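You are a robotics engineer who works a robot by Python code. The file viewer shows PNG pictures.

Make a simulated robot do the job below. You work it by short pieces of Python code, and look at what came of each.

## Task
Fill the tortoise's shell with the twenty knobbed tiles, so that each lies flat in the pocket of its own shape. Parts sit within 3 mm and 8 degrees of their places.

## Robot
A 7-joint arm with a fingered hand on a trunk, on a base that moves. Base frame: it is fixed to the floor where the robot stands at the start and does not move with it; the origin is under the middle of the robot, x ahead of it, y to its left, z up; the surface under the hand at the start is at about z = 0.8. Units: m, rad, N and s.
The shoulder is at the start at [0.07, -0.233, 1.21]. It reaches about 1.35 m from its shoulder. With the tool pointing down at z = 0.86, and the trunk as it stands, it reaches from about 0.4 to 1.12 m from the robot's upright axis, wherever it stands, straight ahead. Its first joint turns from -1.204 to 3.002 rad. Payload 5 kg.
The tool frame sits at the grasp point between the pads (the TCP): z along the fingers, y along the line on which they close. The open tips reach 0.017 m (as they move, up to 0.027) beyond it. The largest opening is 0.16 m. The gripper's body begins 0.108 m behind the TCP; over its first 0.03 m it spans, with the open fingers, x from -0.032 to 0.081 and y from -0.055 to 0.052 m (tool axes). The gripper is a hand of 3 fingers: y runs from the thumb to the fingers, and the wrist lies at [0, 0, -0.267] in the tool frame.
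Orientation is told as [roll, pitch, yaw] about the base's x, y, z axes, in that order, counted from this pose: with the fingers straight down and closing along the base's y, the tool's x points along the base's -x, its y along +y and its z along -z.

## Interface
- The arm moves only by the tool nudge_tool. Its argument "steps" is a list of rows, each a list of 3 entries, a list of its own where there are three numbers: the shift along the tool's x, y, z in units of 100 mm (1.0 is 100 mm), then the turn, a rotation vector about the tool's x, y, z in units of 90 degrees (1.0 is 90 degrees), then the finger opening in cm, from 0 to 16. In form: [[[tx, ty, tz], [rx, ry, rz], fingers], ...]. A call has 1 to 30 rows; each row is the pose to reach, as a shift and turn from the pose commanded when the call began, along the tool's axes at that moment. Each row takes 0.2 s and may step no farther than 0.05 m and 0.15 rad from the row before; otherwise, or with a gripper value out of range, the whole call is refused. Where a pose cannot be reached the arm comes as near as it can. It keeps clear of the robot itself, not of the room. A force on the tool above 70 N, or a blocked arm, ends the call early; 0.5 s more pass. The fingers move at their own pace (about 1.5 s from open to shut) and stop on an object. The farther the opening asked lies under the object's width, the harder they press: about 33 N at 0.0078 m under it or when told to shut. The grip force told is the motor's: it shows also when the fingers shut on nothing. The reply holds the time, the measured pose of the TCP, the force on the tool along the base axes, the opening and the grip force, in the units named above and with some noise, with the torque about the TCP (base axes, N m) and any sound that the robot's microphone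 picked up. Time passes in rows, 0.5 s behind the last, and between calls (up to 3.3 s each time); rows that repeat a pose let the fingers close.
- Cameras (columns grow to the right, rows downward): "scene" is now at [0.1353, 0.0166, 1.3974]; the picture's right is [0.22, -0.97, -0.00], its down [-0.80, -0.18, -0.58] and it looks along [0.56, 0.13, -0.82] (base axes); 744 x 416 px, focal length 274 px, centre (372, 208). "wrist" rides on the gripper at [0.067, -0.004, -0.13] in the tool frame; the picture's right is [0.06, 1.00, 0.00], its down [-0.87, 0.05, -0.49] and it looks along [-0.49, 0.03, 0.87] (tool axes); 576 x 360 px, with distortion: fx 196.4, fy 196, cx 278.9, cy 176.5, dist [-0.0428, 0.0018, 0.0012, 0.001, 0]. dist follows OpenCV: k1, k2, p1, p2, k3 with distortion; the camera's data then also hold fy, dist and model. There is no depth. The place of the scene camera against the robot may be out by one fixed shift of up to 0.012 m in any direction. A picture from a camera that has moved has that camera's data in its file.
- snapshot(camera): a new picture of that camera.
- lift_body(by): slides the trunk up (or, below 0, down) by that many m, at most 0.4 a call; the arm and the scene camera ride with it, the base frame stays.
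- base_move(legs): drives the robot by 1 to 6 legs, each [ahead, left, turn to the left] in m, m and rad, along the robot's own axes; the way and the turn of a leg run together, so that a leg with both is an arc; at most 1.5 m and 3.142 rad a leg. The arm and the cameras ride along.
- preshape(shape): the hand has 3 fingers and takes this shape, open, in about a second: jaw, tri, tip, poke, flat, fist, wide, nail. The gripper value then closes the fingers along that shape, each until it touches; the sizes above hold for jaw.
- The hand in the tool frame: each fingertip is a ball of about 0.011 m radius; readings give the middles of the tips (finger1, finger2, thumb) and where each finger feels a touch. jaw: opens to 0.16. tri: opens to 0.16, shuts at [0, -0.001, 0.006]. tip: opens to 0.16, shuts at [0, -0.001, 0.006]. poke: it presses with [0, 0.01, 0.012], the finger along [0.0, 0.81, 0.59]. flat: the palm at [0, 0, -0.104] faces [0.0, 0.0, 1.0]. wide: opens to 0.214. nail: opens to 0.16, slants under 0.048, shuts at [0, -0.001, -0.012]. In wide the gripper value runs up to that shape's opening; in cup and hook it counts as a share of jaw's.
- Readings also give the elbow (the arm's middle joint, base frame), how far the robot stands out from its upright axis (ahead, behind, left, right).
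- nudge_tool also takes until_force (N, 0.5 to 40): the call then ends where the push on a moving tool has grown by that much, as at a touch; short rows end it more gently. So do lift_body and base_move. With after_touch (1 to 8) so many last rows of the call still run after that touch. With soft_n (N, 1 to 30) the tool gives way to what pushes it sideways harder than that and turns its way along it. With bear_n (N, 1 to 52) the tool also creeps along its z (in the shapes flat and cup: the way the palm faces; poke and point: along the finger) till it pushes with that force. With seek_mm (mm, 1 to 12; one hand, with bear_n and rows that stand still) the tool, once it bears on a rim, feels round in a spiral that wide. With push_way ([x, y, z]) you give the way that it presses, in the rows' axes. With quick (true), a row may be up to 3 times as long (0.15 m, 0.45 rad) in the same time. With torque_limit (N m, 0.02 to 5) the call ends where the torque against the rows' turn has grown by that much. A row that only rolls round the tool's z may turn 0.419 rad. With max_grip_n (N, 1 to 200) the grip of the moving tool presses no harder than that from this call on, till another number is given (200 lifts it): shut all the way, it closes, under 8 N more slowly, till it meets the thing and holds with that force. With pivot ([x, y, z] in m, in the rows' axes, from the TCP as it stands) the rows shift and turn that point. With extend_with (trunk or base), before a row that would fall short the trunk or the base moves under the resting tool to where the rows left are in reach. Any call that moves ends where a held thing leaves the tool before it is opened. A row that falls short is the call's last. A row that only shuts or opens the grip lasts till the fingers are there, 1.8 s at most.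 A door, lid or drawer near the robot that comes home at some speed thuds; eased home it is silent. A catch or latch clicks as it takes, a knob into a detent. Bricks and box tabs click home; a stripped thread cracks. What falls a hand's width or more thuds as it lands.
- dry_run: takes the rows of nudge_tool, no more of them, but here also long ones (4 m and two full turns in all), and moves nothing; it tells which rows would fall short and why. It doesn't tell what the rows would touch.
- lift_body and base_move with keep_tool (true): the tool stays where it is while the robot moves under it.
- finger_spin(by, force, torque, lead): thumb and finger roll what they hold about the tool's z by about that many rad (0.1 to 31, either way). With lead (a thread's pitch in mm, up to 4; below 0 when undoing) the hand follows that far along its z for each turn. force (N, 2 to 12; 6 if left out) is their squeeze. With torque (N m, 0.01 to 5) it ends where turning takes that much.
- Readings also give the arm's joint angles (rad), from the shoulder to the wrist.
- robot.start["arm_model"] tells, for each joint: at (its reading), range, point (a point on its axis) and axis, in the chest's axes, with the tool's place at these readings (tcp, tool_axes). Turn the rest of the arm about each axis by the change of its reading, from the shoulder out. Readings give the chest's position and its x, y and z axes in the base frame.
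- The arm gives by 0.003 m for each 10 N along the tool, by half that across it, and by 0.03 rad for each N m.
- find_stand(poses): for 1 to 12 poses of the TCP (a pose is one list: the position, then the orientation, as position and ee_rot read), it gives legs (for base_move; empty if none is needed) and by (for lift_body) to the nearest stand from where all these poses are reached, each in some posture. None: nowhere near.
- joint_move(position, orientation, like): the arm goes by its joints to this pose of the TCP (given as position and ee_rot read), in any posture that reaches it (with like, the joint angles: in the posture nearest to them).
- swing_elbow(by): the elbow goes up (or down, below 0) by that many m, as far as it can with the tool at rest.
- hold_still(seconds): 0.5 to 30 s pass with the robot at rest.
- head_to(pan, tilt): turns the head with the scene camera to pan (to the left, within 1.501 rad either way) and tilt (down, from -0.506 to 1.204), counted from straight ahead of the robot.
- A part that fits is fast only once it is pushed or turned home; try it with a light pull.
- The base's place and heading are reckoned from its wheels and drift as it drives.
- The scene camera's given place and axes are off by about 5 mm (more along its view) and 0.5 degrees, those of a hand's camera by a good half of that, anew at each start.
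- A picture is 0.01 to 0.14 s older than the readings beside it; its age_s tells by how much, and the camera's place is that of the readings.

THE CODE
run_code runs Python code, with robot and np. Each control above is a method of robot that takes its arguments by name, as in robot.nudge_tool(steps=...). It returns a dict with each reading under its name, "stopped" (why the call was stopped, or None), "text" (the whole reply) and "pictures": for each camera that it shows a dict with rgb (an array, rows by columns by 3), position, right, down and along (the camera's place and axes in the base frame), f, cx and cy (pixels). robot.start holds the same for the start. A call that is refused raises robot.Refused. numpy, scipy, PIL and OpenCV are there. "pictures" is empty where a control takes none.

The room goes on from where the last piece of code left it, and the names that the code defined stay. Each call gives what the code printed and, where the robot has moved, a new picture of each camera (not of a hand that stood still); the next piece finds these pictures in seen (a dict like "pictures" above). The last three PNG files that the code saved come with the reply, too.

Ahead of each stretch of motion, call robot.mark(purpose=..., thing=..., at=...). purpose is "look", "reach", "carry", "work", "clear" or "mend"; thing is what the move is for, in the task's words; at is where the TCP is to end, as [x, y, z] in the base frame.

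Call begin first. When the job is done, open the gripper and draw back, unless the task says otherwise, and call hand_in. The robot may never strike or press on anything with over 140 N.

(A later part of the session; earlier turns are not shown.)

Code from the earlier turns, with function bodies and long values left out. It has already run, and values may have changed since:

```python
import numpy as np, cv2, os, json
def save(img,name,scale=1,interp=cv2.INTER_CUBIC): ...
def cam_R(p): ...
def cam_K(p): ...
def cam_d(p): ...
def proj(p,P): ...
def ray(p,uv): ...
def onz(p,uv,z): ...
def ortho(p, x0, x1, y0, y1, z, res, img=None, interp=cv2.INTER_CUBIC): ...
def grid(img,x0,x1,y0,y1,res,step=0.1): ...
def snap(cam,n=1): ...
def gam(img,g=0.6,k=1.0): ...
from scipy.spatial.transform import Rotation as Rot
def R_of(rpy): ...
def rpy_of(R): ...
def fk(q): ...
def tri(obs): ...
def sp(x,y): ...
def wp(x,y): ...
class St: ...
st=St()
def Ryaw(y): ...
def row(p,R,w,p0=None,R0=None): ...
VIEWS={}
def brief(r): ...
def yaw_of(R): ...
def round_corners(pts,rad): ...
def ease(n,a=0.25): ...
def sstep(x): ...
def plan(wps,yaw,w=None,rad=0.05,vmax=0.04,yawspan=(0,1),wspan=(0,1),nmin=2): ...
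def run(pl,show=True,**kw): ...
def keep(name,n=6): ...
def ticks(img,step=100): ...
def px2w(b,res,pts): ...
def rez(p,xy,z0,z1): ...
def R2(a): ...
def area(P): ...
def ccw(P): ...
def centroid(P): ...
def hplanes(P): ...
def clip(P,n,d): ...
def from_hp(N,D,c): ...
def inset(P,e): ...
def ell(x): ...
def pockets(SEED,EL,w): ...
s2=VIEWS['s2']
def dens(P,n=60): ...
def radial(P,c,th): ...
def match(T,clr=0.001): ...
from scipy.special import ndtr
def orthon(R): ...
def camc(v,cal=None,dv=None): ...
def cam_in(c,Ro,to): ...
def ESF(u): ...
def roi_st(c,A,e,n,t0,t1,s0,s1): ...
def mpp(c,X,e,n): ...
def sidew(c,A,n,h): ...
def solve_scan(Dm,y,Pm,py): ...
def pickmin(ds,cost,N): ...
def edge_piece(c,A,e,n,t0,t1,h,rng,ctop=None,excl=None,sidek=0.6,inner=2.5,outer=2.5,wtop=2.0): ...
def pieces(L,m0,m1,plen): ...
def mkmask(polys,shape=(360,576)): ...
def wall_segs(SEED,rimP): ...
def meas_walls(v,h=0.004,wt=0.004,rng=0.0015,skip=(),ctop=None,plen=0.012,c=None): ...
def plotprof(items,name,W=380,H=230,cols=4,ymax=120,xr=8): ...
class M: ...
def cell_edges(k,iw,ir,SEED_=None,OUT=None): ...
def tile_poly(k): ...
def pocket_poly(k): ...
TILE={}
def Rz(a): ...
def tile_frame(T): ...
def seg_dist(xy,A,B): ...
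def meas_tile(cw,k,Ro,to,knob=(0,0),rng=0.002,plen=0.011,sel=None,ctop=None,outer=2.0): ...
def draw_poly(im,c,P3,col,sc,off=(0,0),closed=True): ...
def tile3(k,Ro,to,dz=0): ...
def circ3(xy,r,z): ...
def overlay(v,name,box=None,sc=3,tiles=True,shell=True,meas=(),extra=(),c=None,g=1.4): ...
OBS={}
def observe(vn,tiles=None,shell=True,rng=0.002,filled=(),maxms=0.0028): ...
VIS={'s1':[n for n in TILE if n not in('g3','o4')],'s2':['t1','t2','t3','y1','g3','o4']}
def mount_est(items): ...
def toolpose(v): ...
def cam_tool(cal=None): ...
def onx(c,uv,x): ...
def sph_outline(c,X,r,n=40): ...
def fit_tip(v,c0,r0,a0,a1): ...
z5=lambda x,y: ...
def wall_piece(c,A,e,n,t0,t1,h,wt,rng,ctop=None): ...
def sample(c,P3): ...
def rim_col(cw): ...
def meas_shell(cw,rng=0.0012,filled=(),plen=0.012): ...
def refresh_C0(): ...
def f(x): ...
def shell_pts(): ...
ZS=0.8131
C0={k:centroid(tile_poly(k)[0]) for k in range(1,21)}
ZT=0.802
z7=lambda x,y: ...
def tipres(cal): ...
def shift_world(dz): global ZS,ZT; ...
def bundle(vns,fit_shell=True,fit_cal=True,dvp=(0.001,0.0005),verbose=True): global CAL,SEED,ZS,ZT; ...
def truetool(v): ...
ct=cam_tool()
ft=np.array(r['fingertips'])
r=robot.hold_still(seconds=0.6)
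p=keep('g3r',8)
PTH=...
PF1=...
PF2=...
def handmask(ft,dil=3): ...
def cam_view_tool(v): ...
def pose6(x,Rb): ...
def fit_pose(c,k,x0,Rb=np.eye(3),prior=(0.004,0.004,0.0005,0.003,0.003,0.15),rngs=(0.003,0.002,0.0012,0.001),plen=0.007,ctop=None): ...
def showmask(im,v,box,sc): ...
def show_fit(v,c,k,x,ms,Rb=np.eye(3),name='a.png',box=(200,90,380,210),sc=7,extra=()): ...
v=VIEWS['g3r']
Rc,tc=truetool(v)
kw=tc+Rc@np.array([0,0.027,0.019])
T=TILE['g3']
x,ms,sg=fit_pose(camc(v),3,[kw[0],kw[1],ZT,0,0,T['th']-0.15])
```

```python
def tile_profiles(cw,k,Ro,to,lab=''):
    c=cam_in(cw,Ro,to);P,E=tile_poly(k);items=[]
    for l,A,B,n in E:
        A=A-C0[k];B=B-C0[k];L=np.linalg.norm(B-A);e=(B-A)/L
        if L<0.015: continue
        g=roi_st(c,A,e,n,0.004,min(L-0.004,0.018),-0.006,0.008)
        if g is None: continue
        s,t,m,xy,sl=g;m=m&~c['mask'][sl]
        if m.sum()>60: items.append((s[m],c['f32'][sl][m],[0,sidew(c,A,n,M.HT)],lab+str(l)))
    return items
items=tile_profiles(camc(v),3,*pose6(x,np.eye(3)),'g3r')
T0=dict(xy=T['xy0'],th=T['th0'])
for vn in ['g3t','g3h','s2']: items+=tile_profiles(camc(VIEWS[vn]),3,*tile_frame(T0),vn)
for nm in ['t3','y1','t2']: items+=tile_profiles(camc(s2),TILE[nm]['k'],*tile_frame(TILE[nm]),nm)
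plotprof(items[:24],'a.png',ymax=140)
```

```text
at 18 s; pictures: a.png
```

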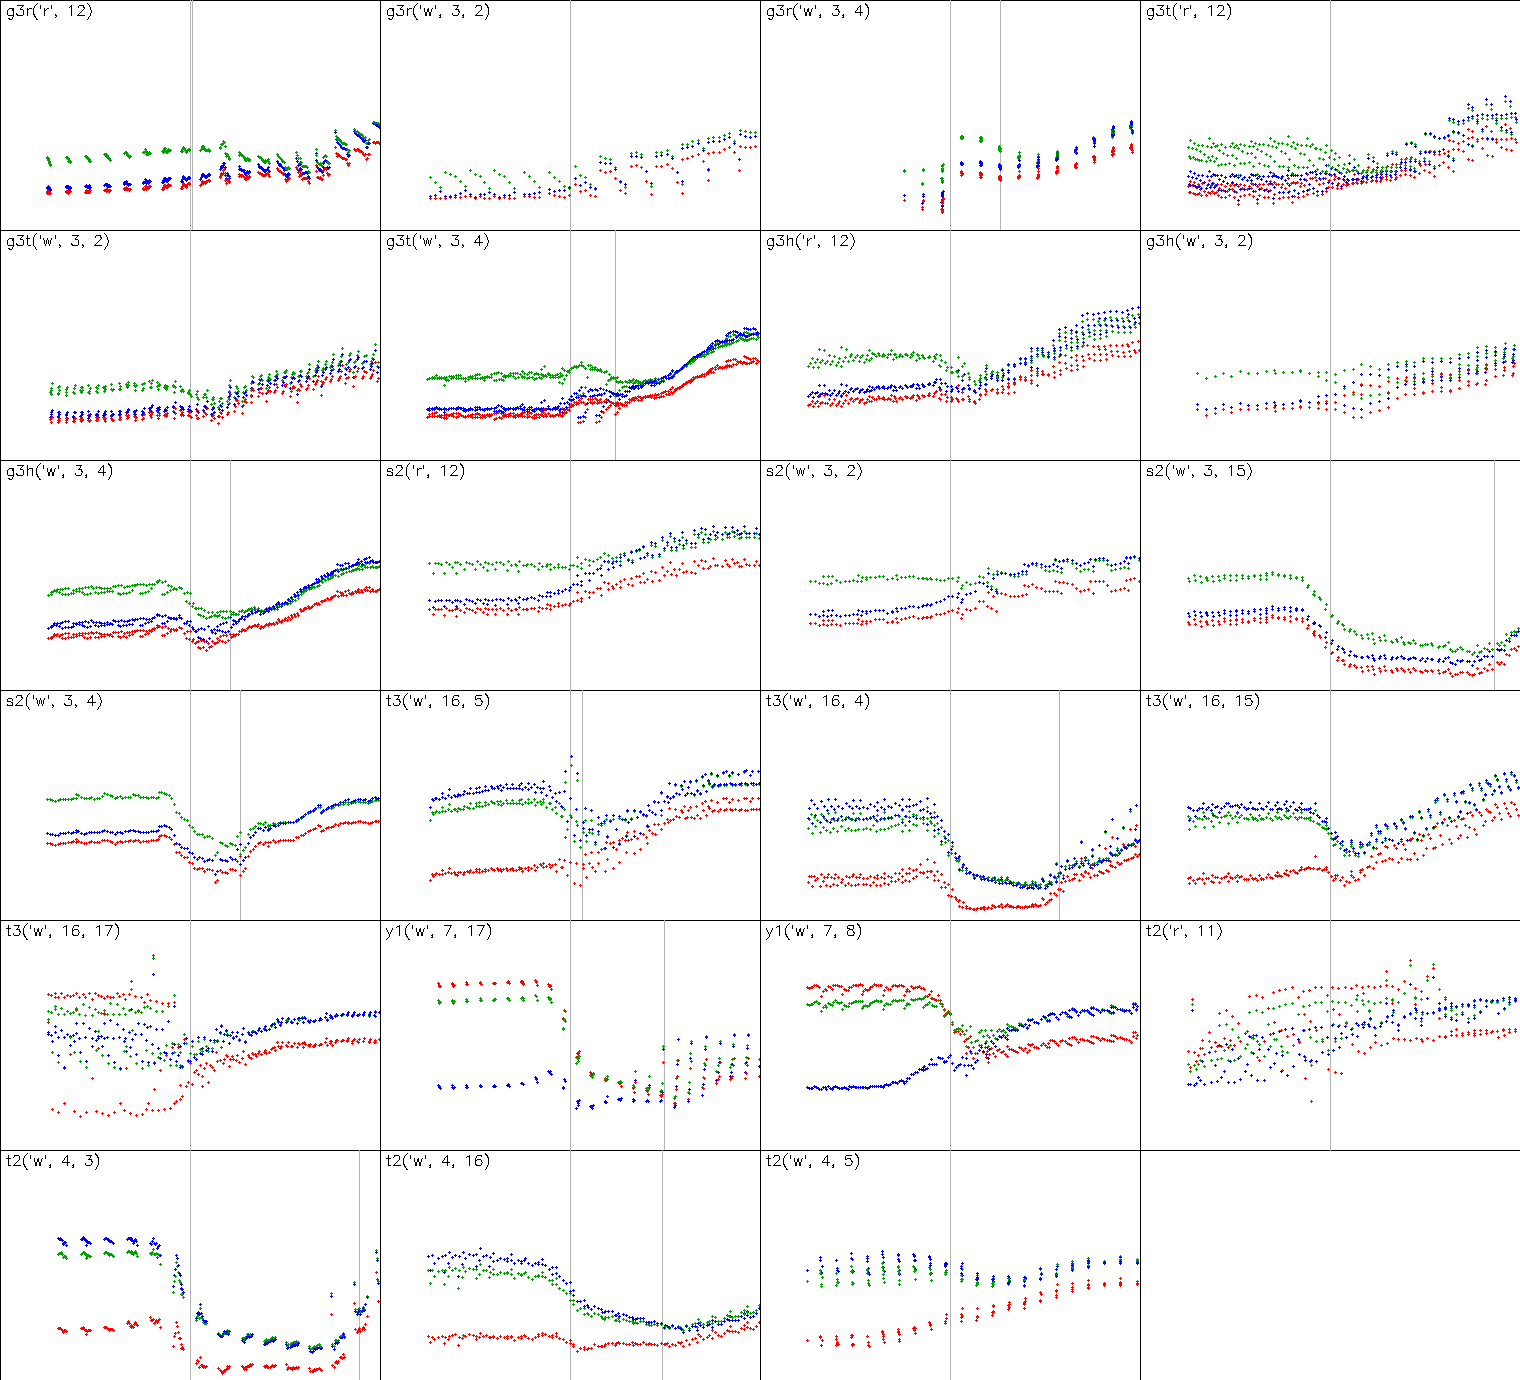

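```python
YCC=np.array([[0.299,0.587,0.114],[-0.168736,-0.331264,0.5],[0.5,-0.418688,-0.081312]])
SIGC=1.25
def tile_piece(c,A,e,n,t0,t1,h,rng,excl=None,inner=3.0,outer=3.0,cdir=None):
    X=A+e*(t0+t1)/2;ms,mt=mpp(c,X,e,n)
    if not np.isfinite(ms): return None
    w=sidew(c,A,n,h)
    g=roi_st(c,A,e,n,t0,t1,-rng-inner*ms,w+rng+outer*ms)
    if g is None: return None
    s,t,m,xy,sl=g
    core=m&(s>-1.5*ms)&(s<w+1.5*ms);n0=core.sum()
    if 'mask' in c: m=m&~c['mask'][sl]
    if excl is not None: m=m&~excl(xy,s)
    if m.sum()<14 or (m&core).sum()<0.75*n0 or (m&(s<-0.8*ms)).sum()<4 or (m&(s>w+ms)).sum()<4: return None
    s=s[m];y=c['f32'][sl][m].astype(float)@YCC.T;tt=(t[m]-t[m].mean())/(t1-t0);N=len(s)
    ds=np.arange(-rng,rng+1e-9,min(0.1*ms,rng/6));u=(s[None]-ds[:,None])/ms;wp=w/ms
    a=ESF(u);b=ESF(u-wp)
    Dm=np.stack([1-a,a-b,b,np.clip(u-wp,0,None)/3,np.clip(-u,0,None)/3,(1-a)*tt,b*tt,(a-b)*tt],-1)
    Pm=np.zeros((6,8));Pm[0,:2]=[-0.7*0.3,0.3];Pm[1,3]=0.5;Pm[2,4]=1.5;Pm[3,5]=Pm[4,6]=0.3;Pm[5,7]=0.5
    cY,xY=solve_scan(Dm,y[:,:1],Pm,np.zeros((6,1)))
    a=ndtr(u/SIGC);b=ndtr((u-wp)/SIGC)
    Dm=np.stack([1-a,a-b,b,(1-b)*tt,b*tt],-1);Pm=np.zeros((3,5));Pm[0,:2]=[-0.65*0.8,0.8];Pm[1,3]=Pm[2,4]=0.5
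    cC,xC=solve_scan(Dm,y[:,1:],Pm,np.zeros((3,2)))
    vY=cY.min()/max(N-6,3)+0.8;vC=cC.min()/max(2*N-8,3)+0.25
    cost=cY/vY/3+cC/vC/8          # residuals are correlated
    i=cost.argmin()
    if i==0 or i==len(ds)-1: return None
    a2=cost[i-1]-2*cost[i]+cost[i+1];hh=ds[1]-ds[0];d=ds[i]-hh*(cost[i+1]-cost[i-1])/(2*a2)
    ww=np.exp(-(cost-cost[i])/2);ww/=ww.sum();sd=max(np.sqrt(2*hh*hh/a2),np.sqrt(ww@(ds-d)**2))
    ch=xC[i,0]
    if cdir is not None and (ch@cdir<0.85*np.linalg.norm(ch) or ch@cdir<2.0): return None
    Xm=A+e*t[m].mean()+n*d
    return dict(X=Xm,uv=proj(c,np.r_[Xm,0]),d=d,sd=np.hypot(sd,0.1*ms),ms=ms,ch=ch,N=N,w=w,dY=ds[cY.argmin()],dC=ds[cC.argmin()],vY=vY,vC=vC)
HUE={}
def meas_tile(cw,k,Ro,to,knob=(0,0),rng=0.002,plen=0.011,sel=None,ctop=None,outer=3.0):
    c=cam_in(cw,Ro,to);P,E=tile_poly(k);P=P-C0[k];N,D=hplanes(P);cp=c['position']
    kb=np.array(knob,float);kt=cp[:2]+(kb-cp[:2])*cp[2]/(cp[2]-M.KH)
    o=[]
    for i,(lab,A,B,n) in enumerate(E):
        A=A-C0[k];B=B-C0[k];L=np.linalg.norm(B-A);e=(B-A)/max(L,1e-9)
        if L<0.006: continue
        ms,mt=mpp(c,(A+B)/2,e,n)
        if not np.isfinite(ms): continue
        oth=np.arange(len(E))!=i
        def excl(xy,s): return (seg_dist(xy,kb,kt)<M.KR*1.05+1.6*ms+rng/3)|(((xy-np.maximum(s,0)[...,None]*n)@N[oth].T-D[oth]+ (N[oth]@n<0.85)*ms*0.8).max(-1)>0)
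        sh=e@(cp[:2]-A)*M.HT/(cp[2]+M.HT)-(L/2)*M.HT/(cp[2]+M.HT) if sidew(c,A,n,M.HT)>0.5*ms else 0
        mg=max(1.5*mt,0.001)+rng/3
        for t0,t1 in pieces(L,mg+max(sh,0),mg+max(-sh,0),max(plen,7*mt)):
            m=tile_piece(c,A,e,n,t0,t1,M.HT,rng,excl=excl,outer=outer,cdir=HUE.get(k))
            if m: m.update(lab=lab,n=n,A=A);o.append(m)
    return o
Tsave=dict(TILE['g3']);TILE['g3']['xy']=Tsave['xy0'].copy();TILE['g3']['th']=Tsave['th0']
for SIGC in [0.9,1.2,1.5,1.8]:
    ms=[m for vn in VIS for nm in VIS[vn] for m in meas_tile(camc(VIEWS[vn]),TILE[nm]['k'],*tile_frame(TILE[nm]),rng=0.002) if m['ms']<0.002]
    q=np.array([[m['d']/m['ms'],m['dY']/m['ms'],m['dC']/m['ms'],m['vC'],m['sd']/m['ms']] for m in ms]);print(SIGC,len(ms),np.median(q,0).round(2),(1.48*np.median(np.abs(q-np.median(q,0)),0)).round(2))
SIGC=1.4
for vn in VIS:
  for nm in VIS[vn]:
    ms=meas_tile(camc(VIEWS[vn]),TILE[nm]['k'],*tile_frame(TILE[nm]),rng=0.002)
    if ms: ch=np.median([m['ch'] for m in ms],0);print(vn,nm,ch.round(1),np.round([m['d']*1000 for m in ms],1))
x,ms,sg=fit_pose(camc(v),3,[kw[0],kw[1],ZT,0,0,T['th']-0.15]);print(x,sg*1000,len(ms),np.round([m['res']*1000 for m in ms],2))
show_fit(v,camc(v),3,x,ms)
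```

```text
0.9 174 [0.07 0.06 0.09 0.61 0.13] [0.17 0.21 0.23 0.31 0.02]
1.2 174 [0.05 0.06 0.1  0.44 0.13] [0.19 0.21 0.24 0.12 0.02]
1.5 174 [0.04 0.06 0.1  0.61 0.14] [0.2  0.21 0.28 0.19 0.03]
1.8 174 [0.03 0.06 0.1  0.94 0.15] [0.18 0.21 0.33 0.49 0.04]
s1 o1 [-17.2  17.2] [ 0.1  0.8  0.1 -0.  -0.6]
s1 t1 [  8.4 -16.5] [-0.1 -0.9 -0.3]
s1 t2 [ 10.6 -20.2] [-0.3 -0.5 -0.1 -0.2 -0.2 -0.  -0.  -0. ]
s1 t3 [ 10.1 -18.6] [-0.3 -0.5 -1.1 -0.2 -0.5  0.   0.1 -0. ]
s1 g1 [ -6.8 -11.4] [-0.5  0.4  0.8  1.2  0.2 -0.  -0.6 -1.5 -0.8 -0.4]
s1 y1 [-27.5   9. ] [-0.3 -0.2 -0.1 -0.3 -0.1  0.3  0.3  0.4  0.2  0.4  0.3  0.4]
s1 o2 [-17.8  17.8] [-0.3  0.   0.2  0.3  0.3  0.4  0.5  0.6  0.4  0.2]
s1 y2 [-31.3  10.3] [ 0.1  0.2  0.4  0.4  0.4  0.2 -0.1  0.2  0.2  0.2 -0.1]
s1 t4 [ 11.3 -21.6] [-0.2  0.2  0.3  0.5 -0.1 -1.7 -0.5  0.2  0.4  0.2  0.2]
s1 o3 [-24.1  23.7] [ 0.   0.  -0.   0.1 -0.1  0.   0.5  0.3  0.3 -0.1  0.  -0.  -0. ]
s1 y3 [-38.   11.7] [ 0.1  0.1  0.2 -0.   0.1  0.2  0.4  0.2  0.4  0.3  0.3]
s1 g2 [-10.4 -18.1] [ 0.  -0.   0.2 -0.2 -0.3 -0.3 -0.3  0.1 -0.2  0. ]
s2 t1 [  7.1 -16.1] [-0.  -0.2 -0.1 -0.4 -0.2  0.1  0.1]
s2 t2 [ 11.1 -21. ] [ 0.1 -0.  -0.1 -0.1  0.   0.   0.   0.   0.4  0.2]
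s2 t3 [  9.4 -18.7] [-0.1  0.  -0.  -0.  -0.   0.1  0.3  0.1  0.3]
s2 y1 [-27.2   8.9] [-0.1 -0.2 -0.3 -0.1  0.2  0.3]
s2 g3 [ -6.1 -11.8] [ 0.4  0.6  0.5  0.2  0.4  0.2  0.   0.  -0.1  0. ]
s2 o4 [-16.5  16.8] [ 0.1 -0.1  0.5 -0.2  0.  -0. ]
g3h g3 [ -5.6 -11.7] [ 0.2  0.3  0.6  0.   0.  -0.   0. ]
g3h o4 [-15.8  16.3] [0.5 0.5 0.2 0.2 0.2]
g3t g3 [ -5.6 -10.3] [0.2 0.  0.1 1.8 0. ]
g3t o4 [-16.9  17.3] [-0.1 -0.1  0.3  0.2  0.2  0.3  0.1  0.1]
[ 7.84949019e-01 -4.25517687e-01  8.08138353e-01 -3.06030824e-04
 -5.23883686e-04 -9.90036100e-01] [0.15782792 0.10489687 0.47237578 2.99032573 2.9729028  5.58709599] 11 [-0.11  0.1  -0.08 -0.3   0.06  0.27  0.57  0.04  0.02  0.02 -0.05]
at 18 s; pictures: a.png
```

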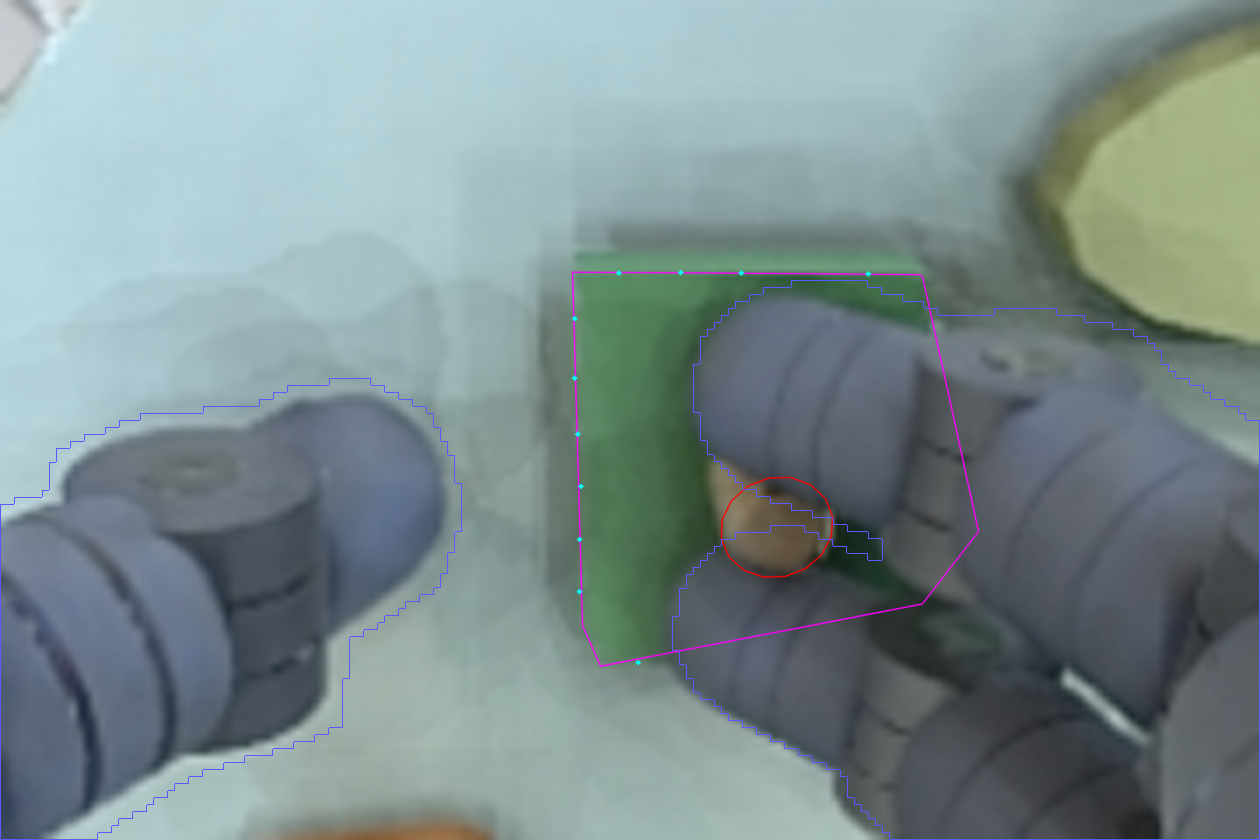

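```python
SIGC=1.2
HU={'o':(-17,17),'t':(10,-19.5),'g':(-6.5,-12),'y':(-30,10)}
for nm,T_ in TILE.items(): h=np.array(HU[nm[0]],float);HUE[T_['k']]=h/np.linalg.norm(h)
RB=np.diag([-1.,1,-1])     # tool frame <- upright frame
def to_hand(x,Rc,tc):
    Ro,to=pose6(x,np.eye(3));Rh=Rc.T@Ro;th=Rc.T@(to-tc);Q=RB.T@Rh
    a=np.arctan2(Q[1,0]-Q[0,1],Q[0,0]+Q[1,1]);rv=Rot.from_matrix(Q@Rz(-a)).as_rotvec();return np.r_[th,rv[0],rv[1],a]
Rc,tc=truetool(v);xh=to_hand(x,Rc,tc);print(xh.round(4))
TILE['g3']['held']=True
OFFP=tc-st.p;OFFY=rpy_of(Rc)[2]-st.yaw;print(OFFP,OFFY)
def place_pose(k,xh,ztop,near):
    yaw=-xh[5];yaw+=2*np.pi*np.round((near-yaw)/(2*np.pi))
    return np.r_[C0[k],ztop]-Ryaw(yaw)@xh[:3],yaw
P,yw=place_pose(3,xh,ZS+0.006+M.HT,0.8);print(P,yw)
P=P-OFFP;yw-=OFFY
robot.mark(purpose='carry',thing='green tile to its pocket',at=[round(float(a),4) for a in P-[0,0,0.011]])
pl=plan([st.p+[0,0,0.05],P+[0,0,0.025],P],yw,rad=0.03,vmax=0.035,yawspan=(0.12,0.9));pl.append(pl[-1]);print(len(pl))
r=run(pl);print(r['fingertips'],r.get('touch'))
p=keep('g3p',8);p['mask']=handmask(r['fingertips'],2)
x1,ms,sg=fit_pose(cam_view_tool(p),3,xh,RB,prior=(0.002,0.002,0.001,0.02,0.02,0.05));print((x1-xh).round(4),sg,len(ms))
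show_fit(p,cam_view_tool(p),3,x1,ms,RB)
overlay(p,'b.png',None,3,False)
```

```text
[-1.000e-04  2.460e-02  1.930e-02 -3.500e-03 -3.800e-03 -8.942e-01]
[-0.00051112 -0.00035939  0.00109246] 0.004139576368268144
[ 0.85358234 -0.26808684  0.85234967] 0.8941699331311956
12
stopped: None | clock: 21.4 | position: [0.8535, -0.2675, 0.853] | ee_rot: [-0.004, -0.002, 0.893] | wrist_force: [-0.5, 0.1, -0.2] | width: 0.0255 | grasp_force: 0.2 | joint angles: [1.943, 0.581, -2.196, 1.581, -1.154, 0.293, 0.075] | elbow: [0.5316, -0.517, 1.369]
[[0.0151, 0.0232, 0.0057], [-0.0152, 0.0241, 0.006], [-0.0002, -0.0251, 0.0055]] [[0.0059, 0.0241, 0.0053], [-0.0059, 0.0239, 0.0058], None]
[ 0.0004 -0.0002 -0.0004 -0.0101 -0.0135  0.0478] [3.12907417e-04 7.25372362e-05 8.41719844e-04 1.69092823e-02
 1.38173920e-02 4.55907219e-03] 12
at 22 s; pictures: scene, wrist, a.png, b.png
```

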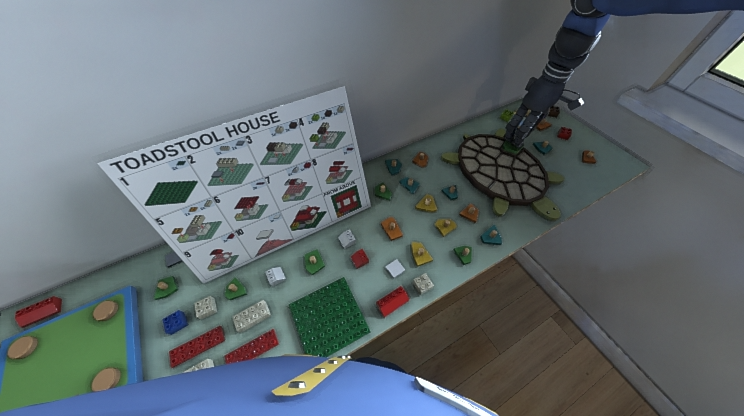

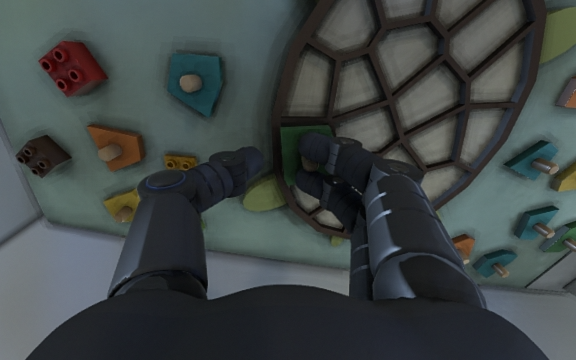

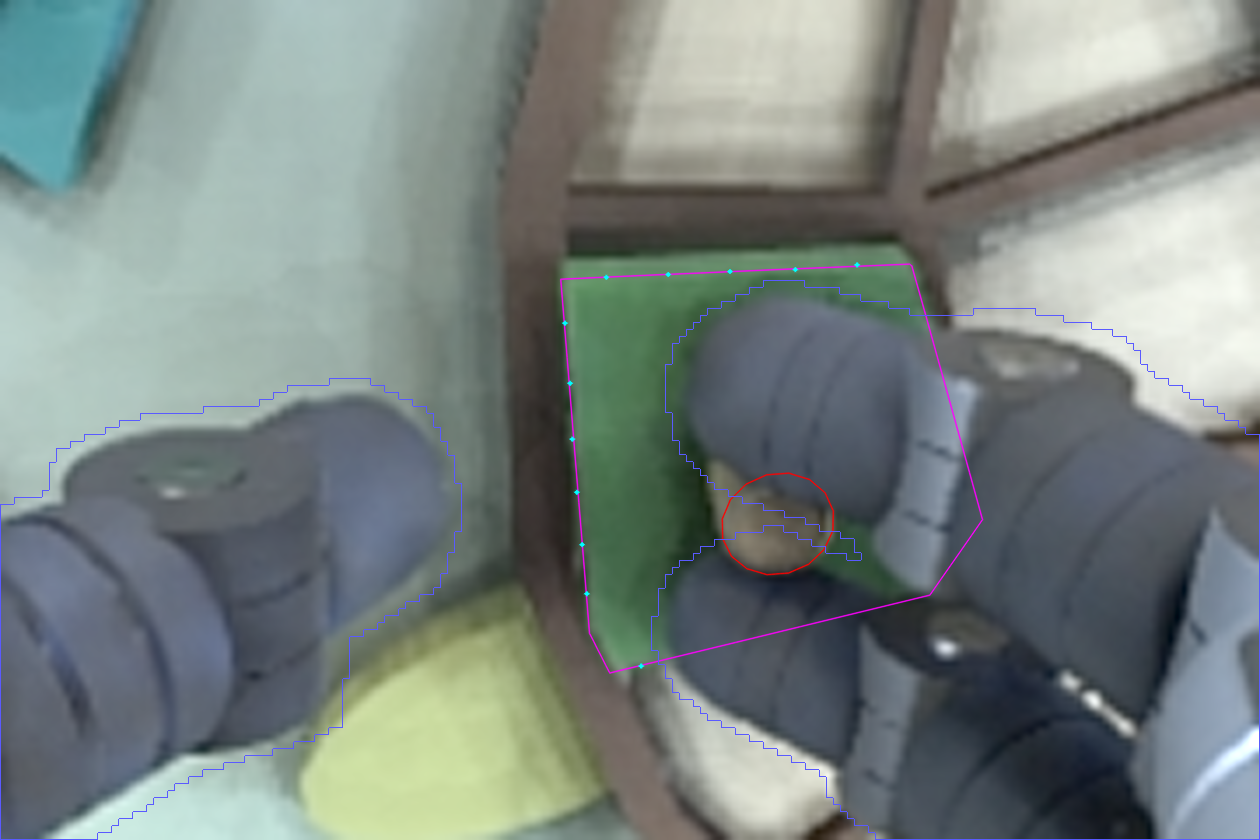

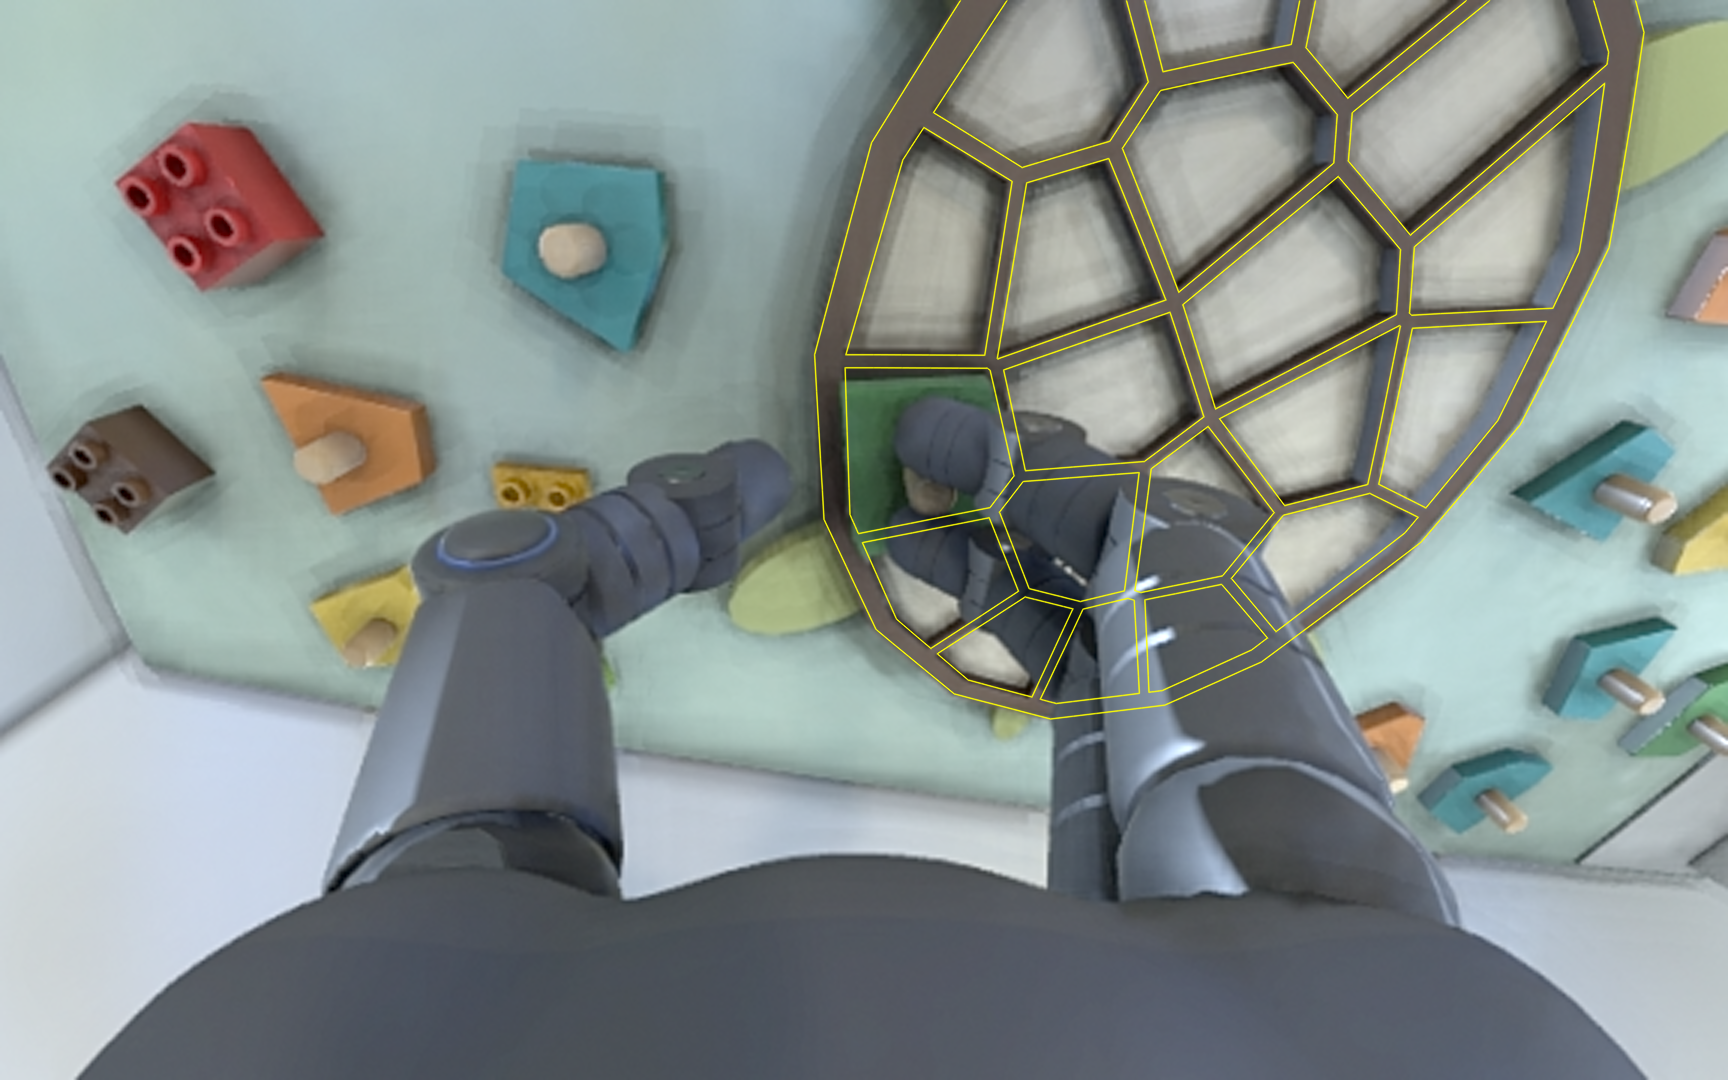

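```python
def held_mask(v,k,xh,dil=3):
    ct=cam_tool();Ro,to=pose6(xh,RB);P=np.r_[tile3(k,Ro,to),tile3(k,Ro,to,-M.HT)]
    m=np.zeros((360,576),np.uint8);cv2.fillConvexPoly(m,cv2.convexHull(np.round(proj(ct,P)).astype(np.int32)),1)
    return cv2.dilate(m,np.ones((2*dil+1,2*dil+1),np.uint8))>0
p=VIEWS['g3p'];p['hmask']=p['mask'].copy();p['mask']=p['hmask']|held_mask(p,3,x1)
p['mask']|=mkmask([np.array([(340,140),(362,137),(366,150),(340,150)])])
VIS['g3p']=['t2','t1']
for rng in (0.002,0.0013):
    for vn in VIS: observe(vn,VIS[vn],rng=rng if vn=='g3p' else 0.0013,maxms=0.0024)
    r=bundle(list(VIS),verbose=rng<0.0015)
x1,ms,sg=fit_pose(dict(cam_view_tool(p),mask=p['hmask']),3,xh,RB,prior=(0.002,0.002,0.001,0.02,0.02,0.05));print(x1.round(4))
def tile_world(v,xh):
    Rc,tc=truetool(v);Ro,to=pose6(xh,RB);Rw=Rc@Ro;return tc+Rc@to,np.arctan2(Rw[1,0]-Rw[0,1],Rw[0,0]+Rw[1,1]),Rw
tw,a,Rw=tile_world(p,x1);print('tile err mm',(tw[:2]-C0[3])*1000,'z',tw[2],'deg',np.degrees(a),'tilt',Rw[:2,2])
b3=(0.85,1.12,-0.44,-0.24);res3=0.0002
save(ticks(gam(np.clip(ortho(camc(p),*b3,ZT,res3,img=p['f32']),0,255),0.75,1.4)),'a.png')
```

```text
RW IW IR ZS ZT [  8.37   2.77   9.12 819.14 807.94] +- [0.04 0.03 0.09 0.68 0.69]
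CAL [ 1.12  4.86 -4.13 -0.14  2.84 -4.13] +- [0.65 0.79 1.23 0.29 0.3  0.63]
s1 n 147 mad mm shell/tile [0.29, 0.16] dv [ 0.15  0.12 -0.26  0.02  0.16 -0.34]
s2 n 219 mad mm shell/tile [0.13, 0.09] dv [ 1.15 -0.51  1.13 -0.73  0.6  -0.32]
g3h n 105 mad mm shell/tile [0.15, 0.08] dv [-0.91 -0.1  -0.35 -0.08 -0.98  0.94]
g3t n 81 mad mm shell/tile [0.12, 0.09] dv [ 0.57  0.93 -0.91  0.37  0.3  -0.34]
g3p n 94 mad mm shell/tile [0.15, 0.16] dv [-0.84 -0.37  0.54  0.43  0.06  0.13]
[ 1.000e-04  2.460e-02  1.900e-02 -1.100e-02 -1.270e-02 -8.458e-01]
tile err mm [0.17542246 0.13202364] z 0.8339574752803398 deg 2.5201480661211764 tilt [-0.02003367 -0.00310449]
at 22 s; pictures: a.png
```

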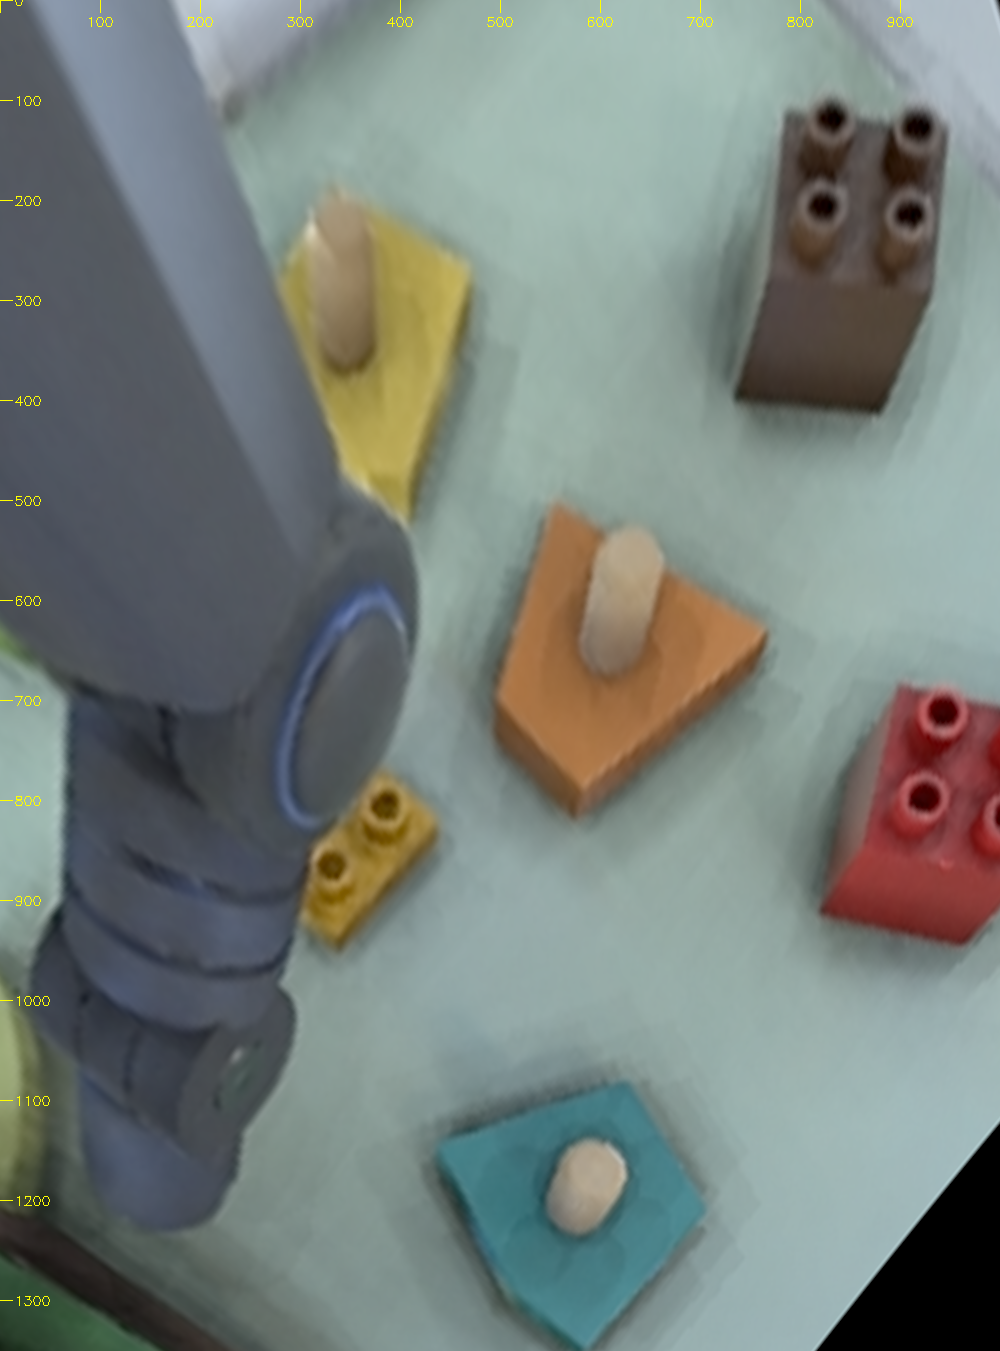

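```python
def descend_plan(v,k,xh,over=0.002,w=None,tgt=None):
    tw,a,Rw=tile_world(v,xh);Rc,tc=truetool(v);w=st.w if w is None else w
    tgt=C0[k] if tgt is None else tgt
    newt=np.r_[tgt,tw[2]]+Rz(-a)@(tc-tw);d=newt-tc;drop=tw[2]-(ZS-M.HP+M.HT)
    gap=tw[2]-M.HT-ZS
    zs=[gap*0.25,gap*0.5]+list(np.arange(gap*0.5+0.0015,drop+over+0.0007,0.0015))
    pl=[(st.p+d*f_-[0,0,z],st.yaw-a*f_,w) for z,f_ in zip(zs,[0.7]+[1]*30)]
    return pl,st.p[2]-drop
pl,zexp=descend_plan(p,3,x1);print(len(pl),zexp,st.p)
robot.mark(purpose='carry',thing='green tile into its pocket',at=[round(float(a),4) for a in pl[-1][0]])
r=run(pl,until_force=3.5);print(r['fingertips'],r.get('touch'))
p=keep('g3d',8);p['hmask']=handmask(r['fingertips'],2);p['mask']=p['hmask']|held_mask(p,3,x1)
def register(vn,filled=(),tiles=(),rngs=(0.002,0.0012)):
    for rng in rngs:
        observe(vn,list(tiles),rng=rng,filled=filled,maxms=0.002);bundle([vn],fit_shell=False,fit_cal=False,dvp=(0.001,0.001),verbose=False)
    o=OBS[vn];print('reg',vn,len(o),'mad',round(np.median([abs(m['res']) for m in o])*1480,2),'dv',(VIEWS[vn]['dv']*1000).round(2))
register('g3d',filled=(3,))
x2,ms,sg=fit_pose(dict(cam_view_tool(p),mask=p['hmask']),3,x1,RB,prior=(0.002,0.002,0.002,0.02,0.02,0.05));print(x2.round(4))
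tw,a,Rw=tile_world(p,x2);print('tile err mm',(tw[:2]-C0[3])*1000,'z',tw[2],'deg',np.degrees(a),'tilt',Rw[:2,2],truetool(p)[1])
ct=cam_tool();Rc,tc=truetool(p)
show_fit(p,cam_view_tool(p),3,x2,ms,RB,extra=[((np.c_[pocket_poly(3)[0],np.full(len(pocket_poly(3)[0]),ZS)]-tc)@Rc,(255,255,0))])
```

```text
9 0.8394348939368413 [ 0.85409346 -0.26772745  0.8512572 ]
stopped: stopped in row 7: the force on the tool changed by as much as was asked; the commanded pose now lies on the row's line, as far along as the tool got | clock: 23.5 | position: [0.8521, -0.2692, 0.8455] | ee_rot: [0.0, -0.001, 0.843] | wrist_force: [-0.5, 0.2, -0.1] | width: 0.0249 | grasp_force: 0.1 | joint angles: [1.929, 0.586, -2.187, 1.58, -1.155, 0.284, 0.119] | elbow: [0.5294, -0.5211, 1.362]
[[0.0152, 0.0238, 0.0067], [-0.0148, 0.0233, 0.0063], [-0.0002, -0.0251, 0.0055]] [[0.0061, 0.024, 0.0066], [-0.0064, 0.0244, 0.0053], None]
reg g3d 84 mad 0.17 dv [-0.43 -0.07  0.23 -0.89 -1.34 -0.7 ]
[ 1.000e-04  2.650e-02  1.880e-02  8.300e-03 -1.250e-02 -9.026e-01]
tile err mm [-2.08455328  1.05419589] z 0.8273725269653192 deg -3.476783501426913 tilt [-0.00257585 -0.01518878] [ 0.85249468 -0.26942187  0.84616822]
at 23 s; pictures: scene, wrist, a.png
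```

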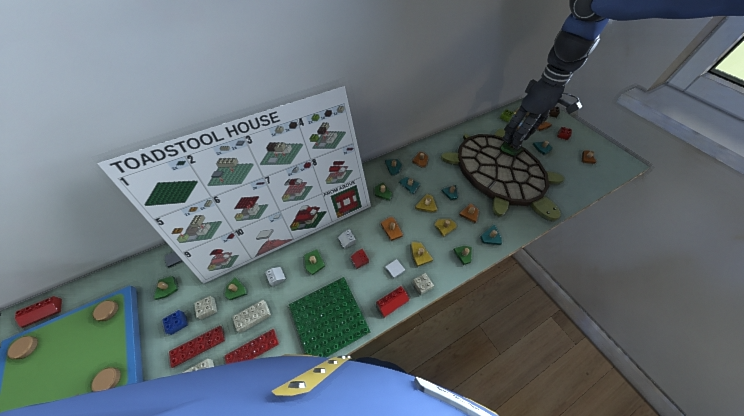

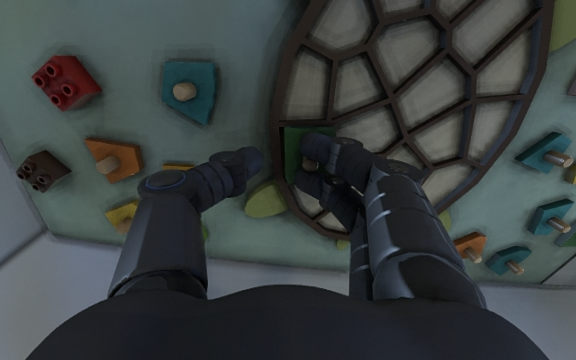

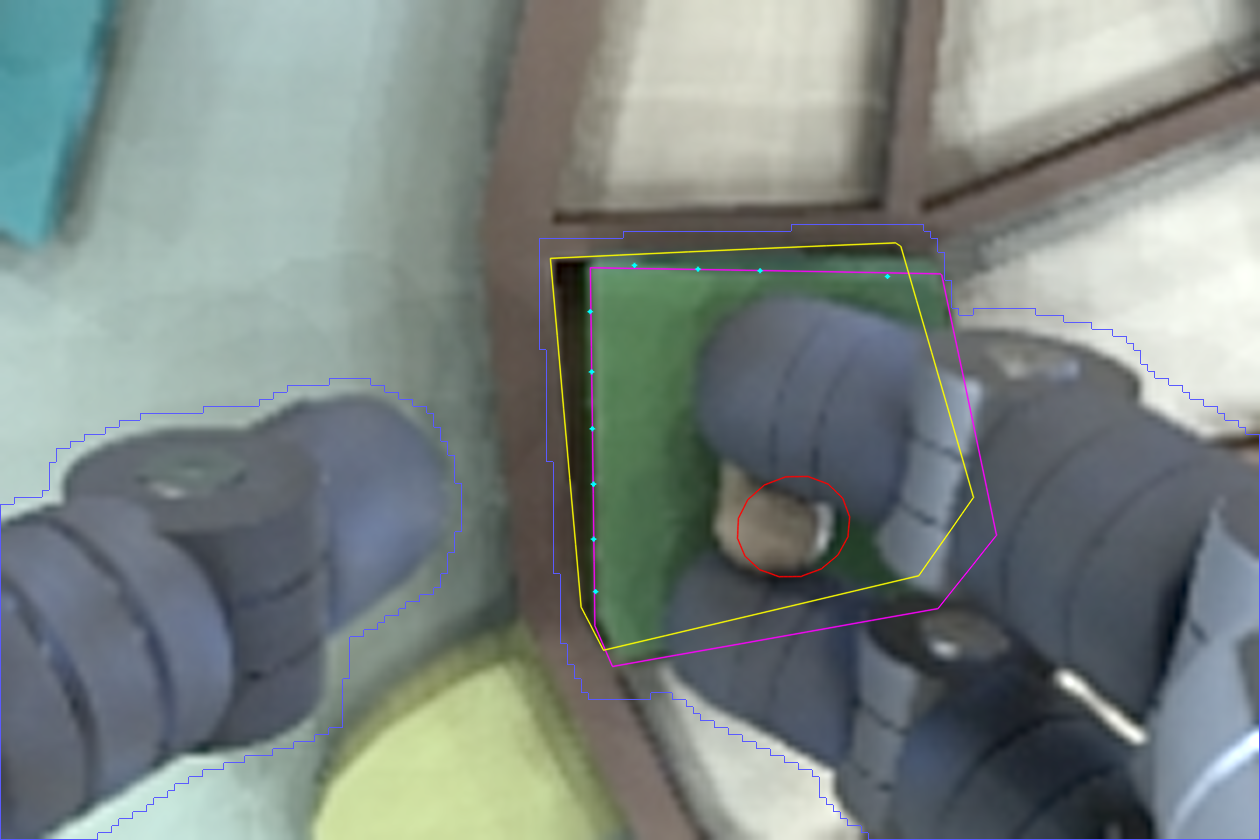

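```python
HPIV=0.0125
def pose6(x,Rb):
    R=Rb@Rot.from_rotvec([x[3],x[4],0]).as_matrix()@Rz(x[5]);return R,x[:3]+(Rb[:,2]-R[:,2])*HPIV   # tilts pivot about the grip height
x2,ms,sg=fit_pose(dict(cam_view_tool(p),mask=p['hmask']),3,np.r_[x1[:3],0,0,x1[5]],RB,prior=(0.0003,0.0004,0.001,0.15,0.05,0.1));print(x2.round(4),sg)
tw,a,Rw=tile_world(p,x2);print('tile err mm',(tw[:2]-C0[3])*1000,'z',tw[2],'deg',np.degrees(a),'tilt',Rw[:2,2])
Pb=tile3(3,Rw,tw,-M.HT);N,D=hplanes(pocket_poly(3)[0]);print(np.c_[(Pb[:,:2]@N.T-D).max(1)*1000,(Pb[:,2]-ZS)*1000].round(1))
print('grip point err',(tw+Rw[:,2]*HPIV)[:2]*1000-C0[3]*1000)
show_fit(p,cam_view_tool(p),3,x2,ms,RB,extra=[((np.c_[pocket_poly(3)[0],np.full(len(pocket_poly(3)[0]),ZS)]-tc)@Rc,(255,255,0))],box=(250,105,360,195),sc=12)
```

```text
[ 1.000e-04  2.470e-02  1.890e-02  1.329e-01 -1.420e-02 -8.962e-01] [0.00023813 0.00032761 0.00084189 0.0232523  0.03640869 0.0047242 ]
tile err mm [-1.86487093  1.09242293] z 0.8273275780038062 deg -3.10939443675125 tilt [ 0.08894207 -0.09916723]
[[ 0.2 -3.3]
 [-3.  -2.1]
 [-1.5 -1.6]
 [ 1.3  3.6]
 [ 2.   4.2]
 [ 2.9  2. ]
 [ 2.8  1.9]]
grip point err [-0.7530951  -0.14716742]
at 23 s; pictures: a.png
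```

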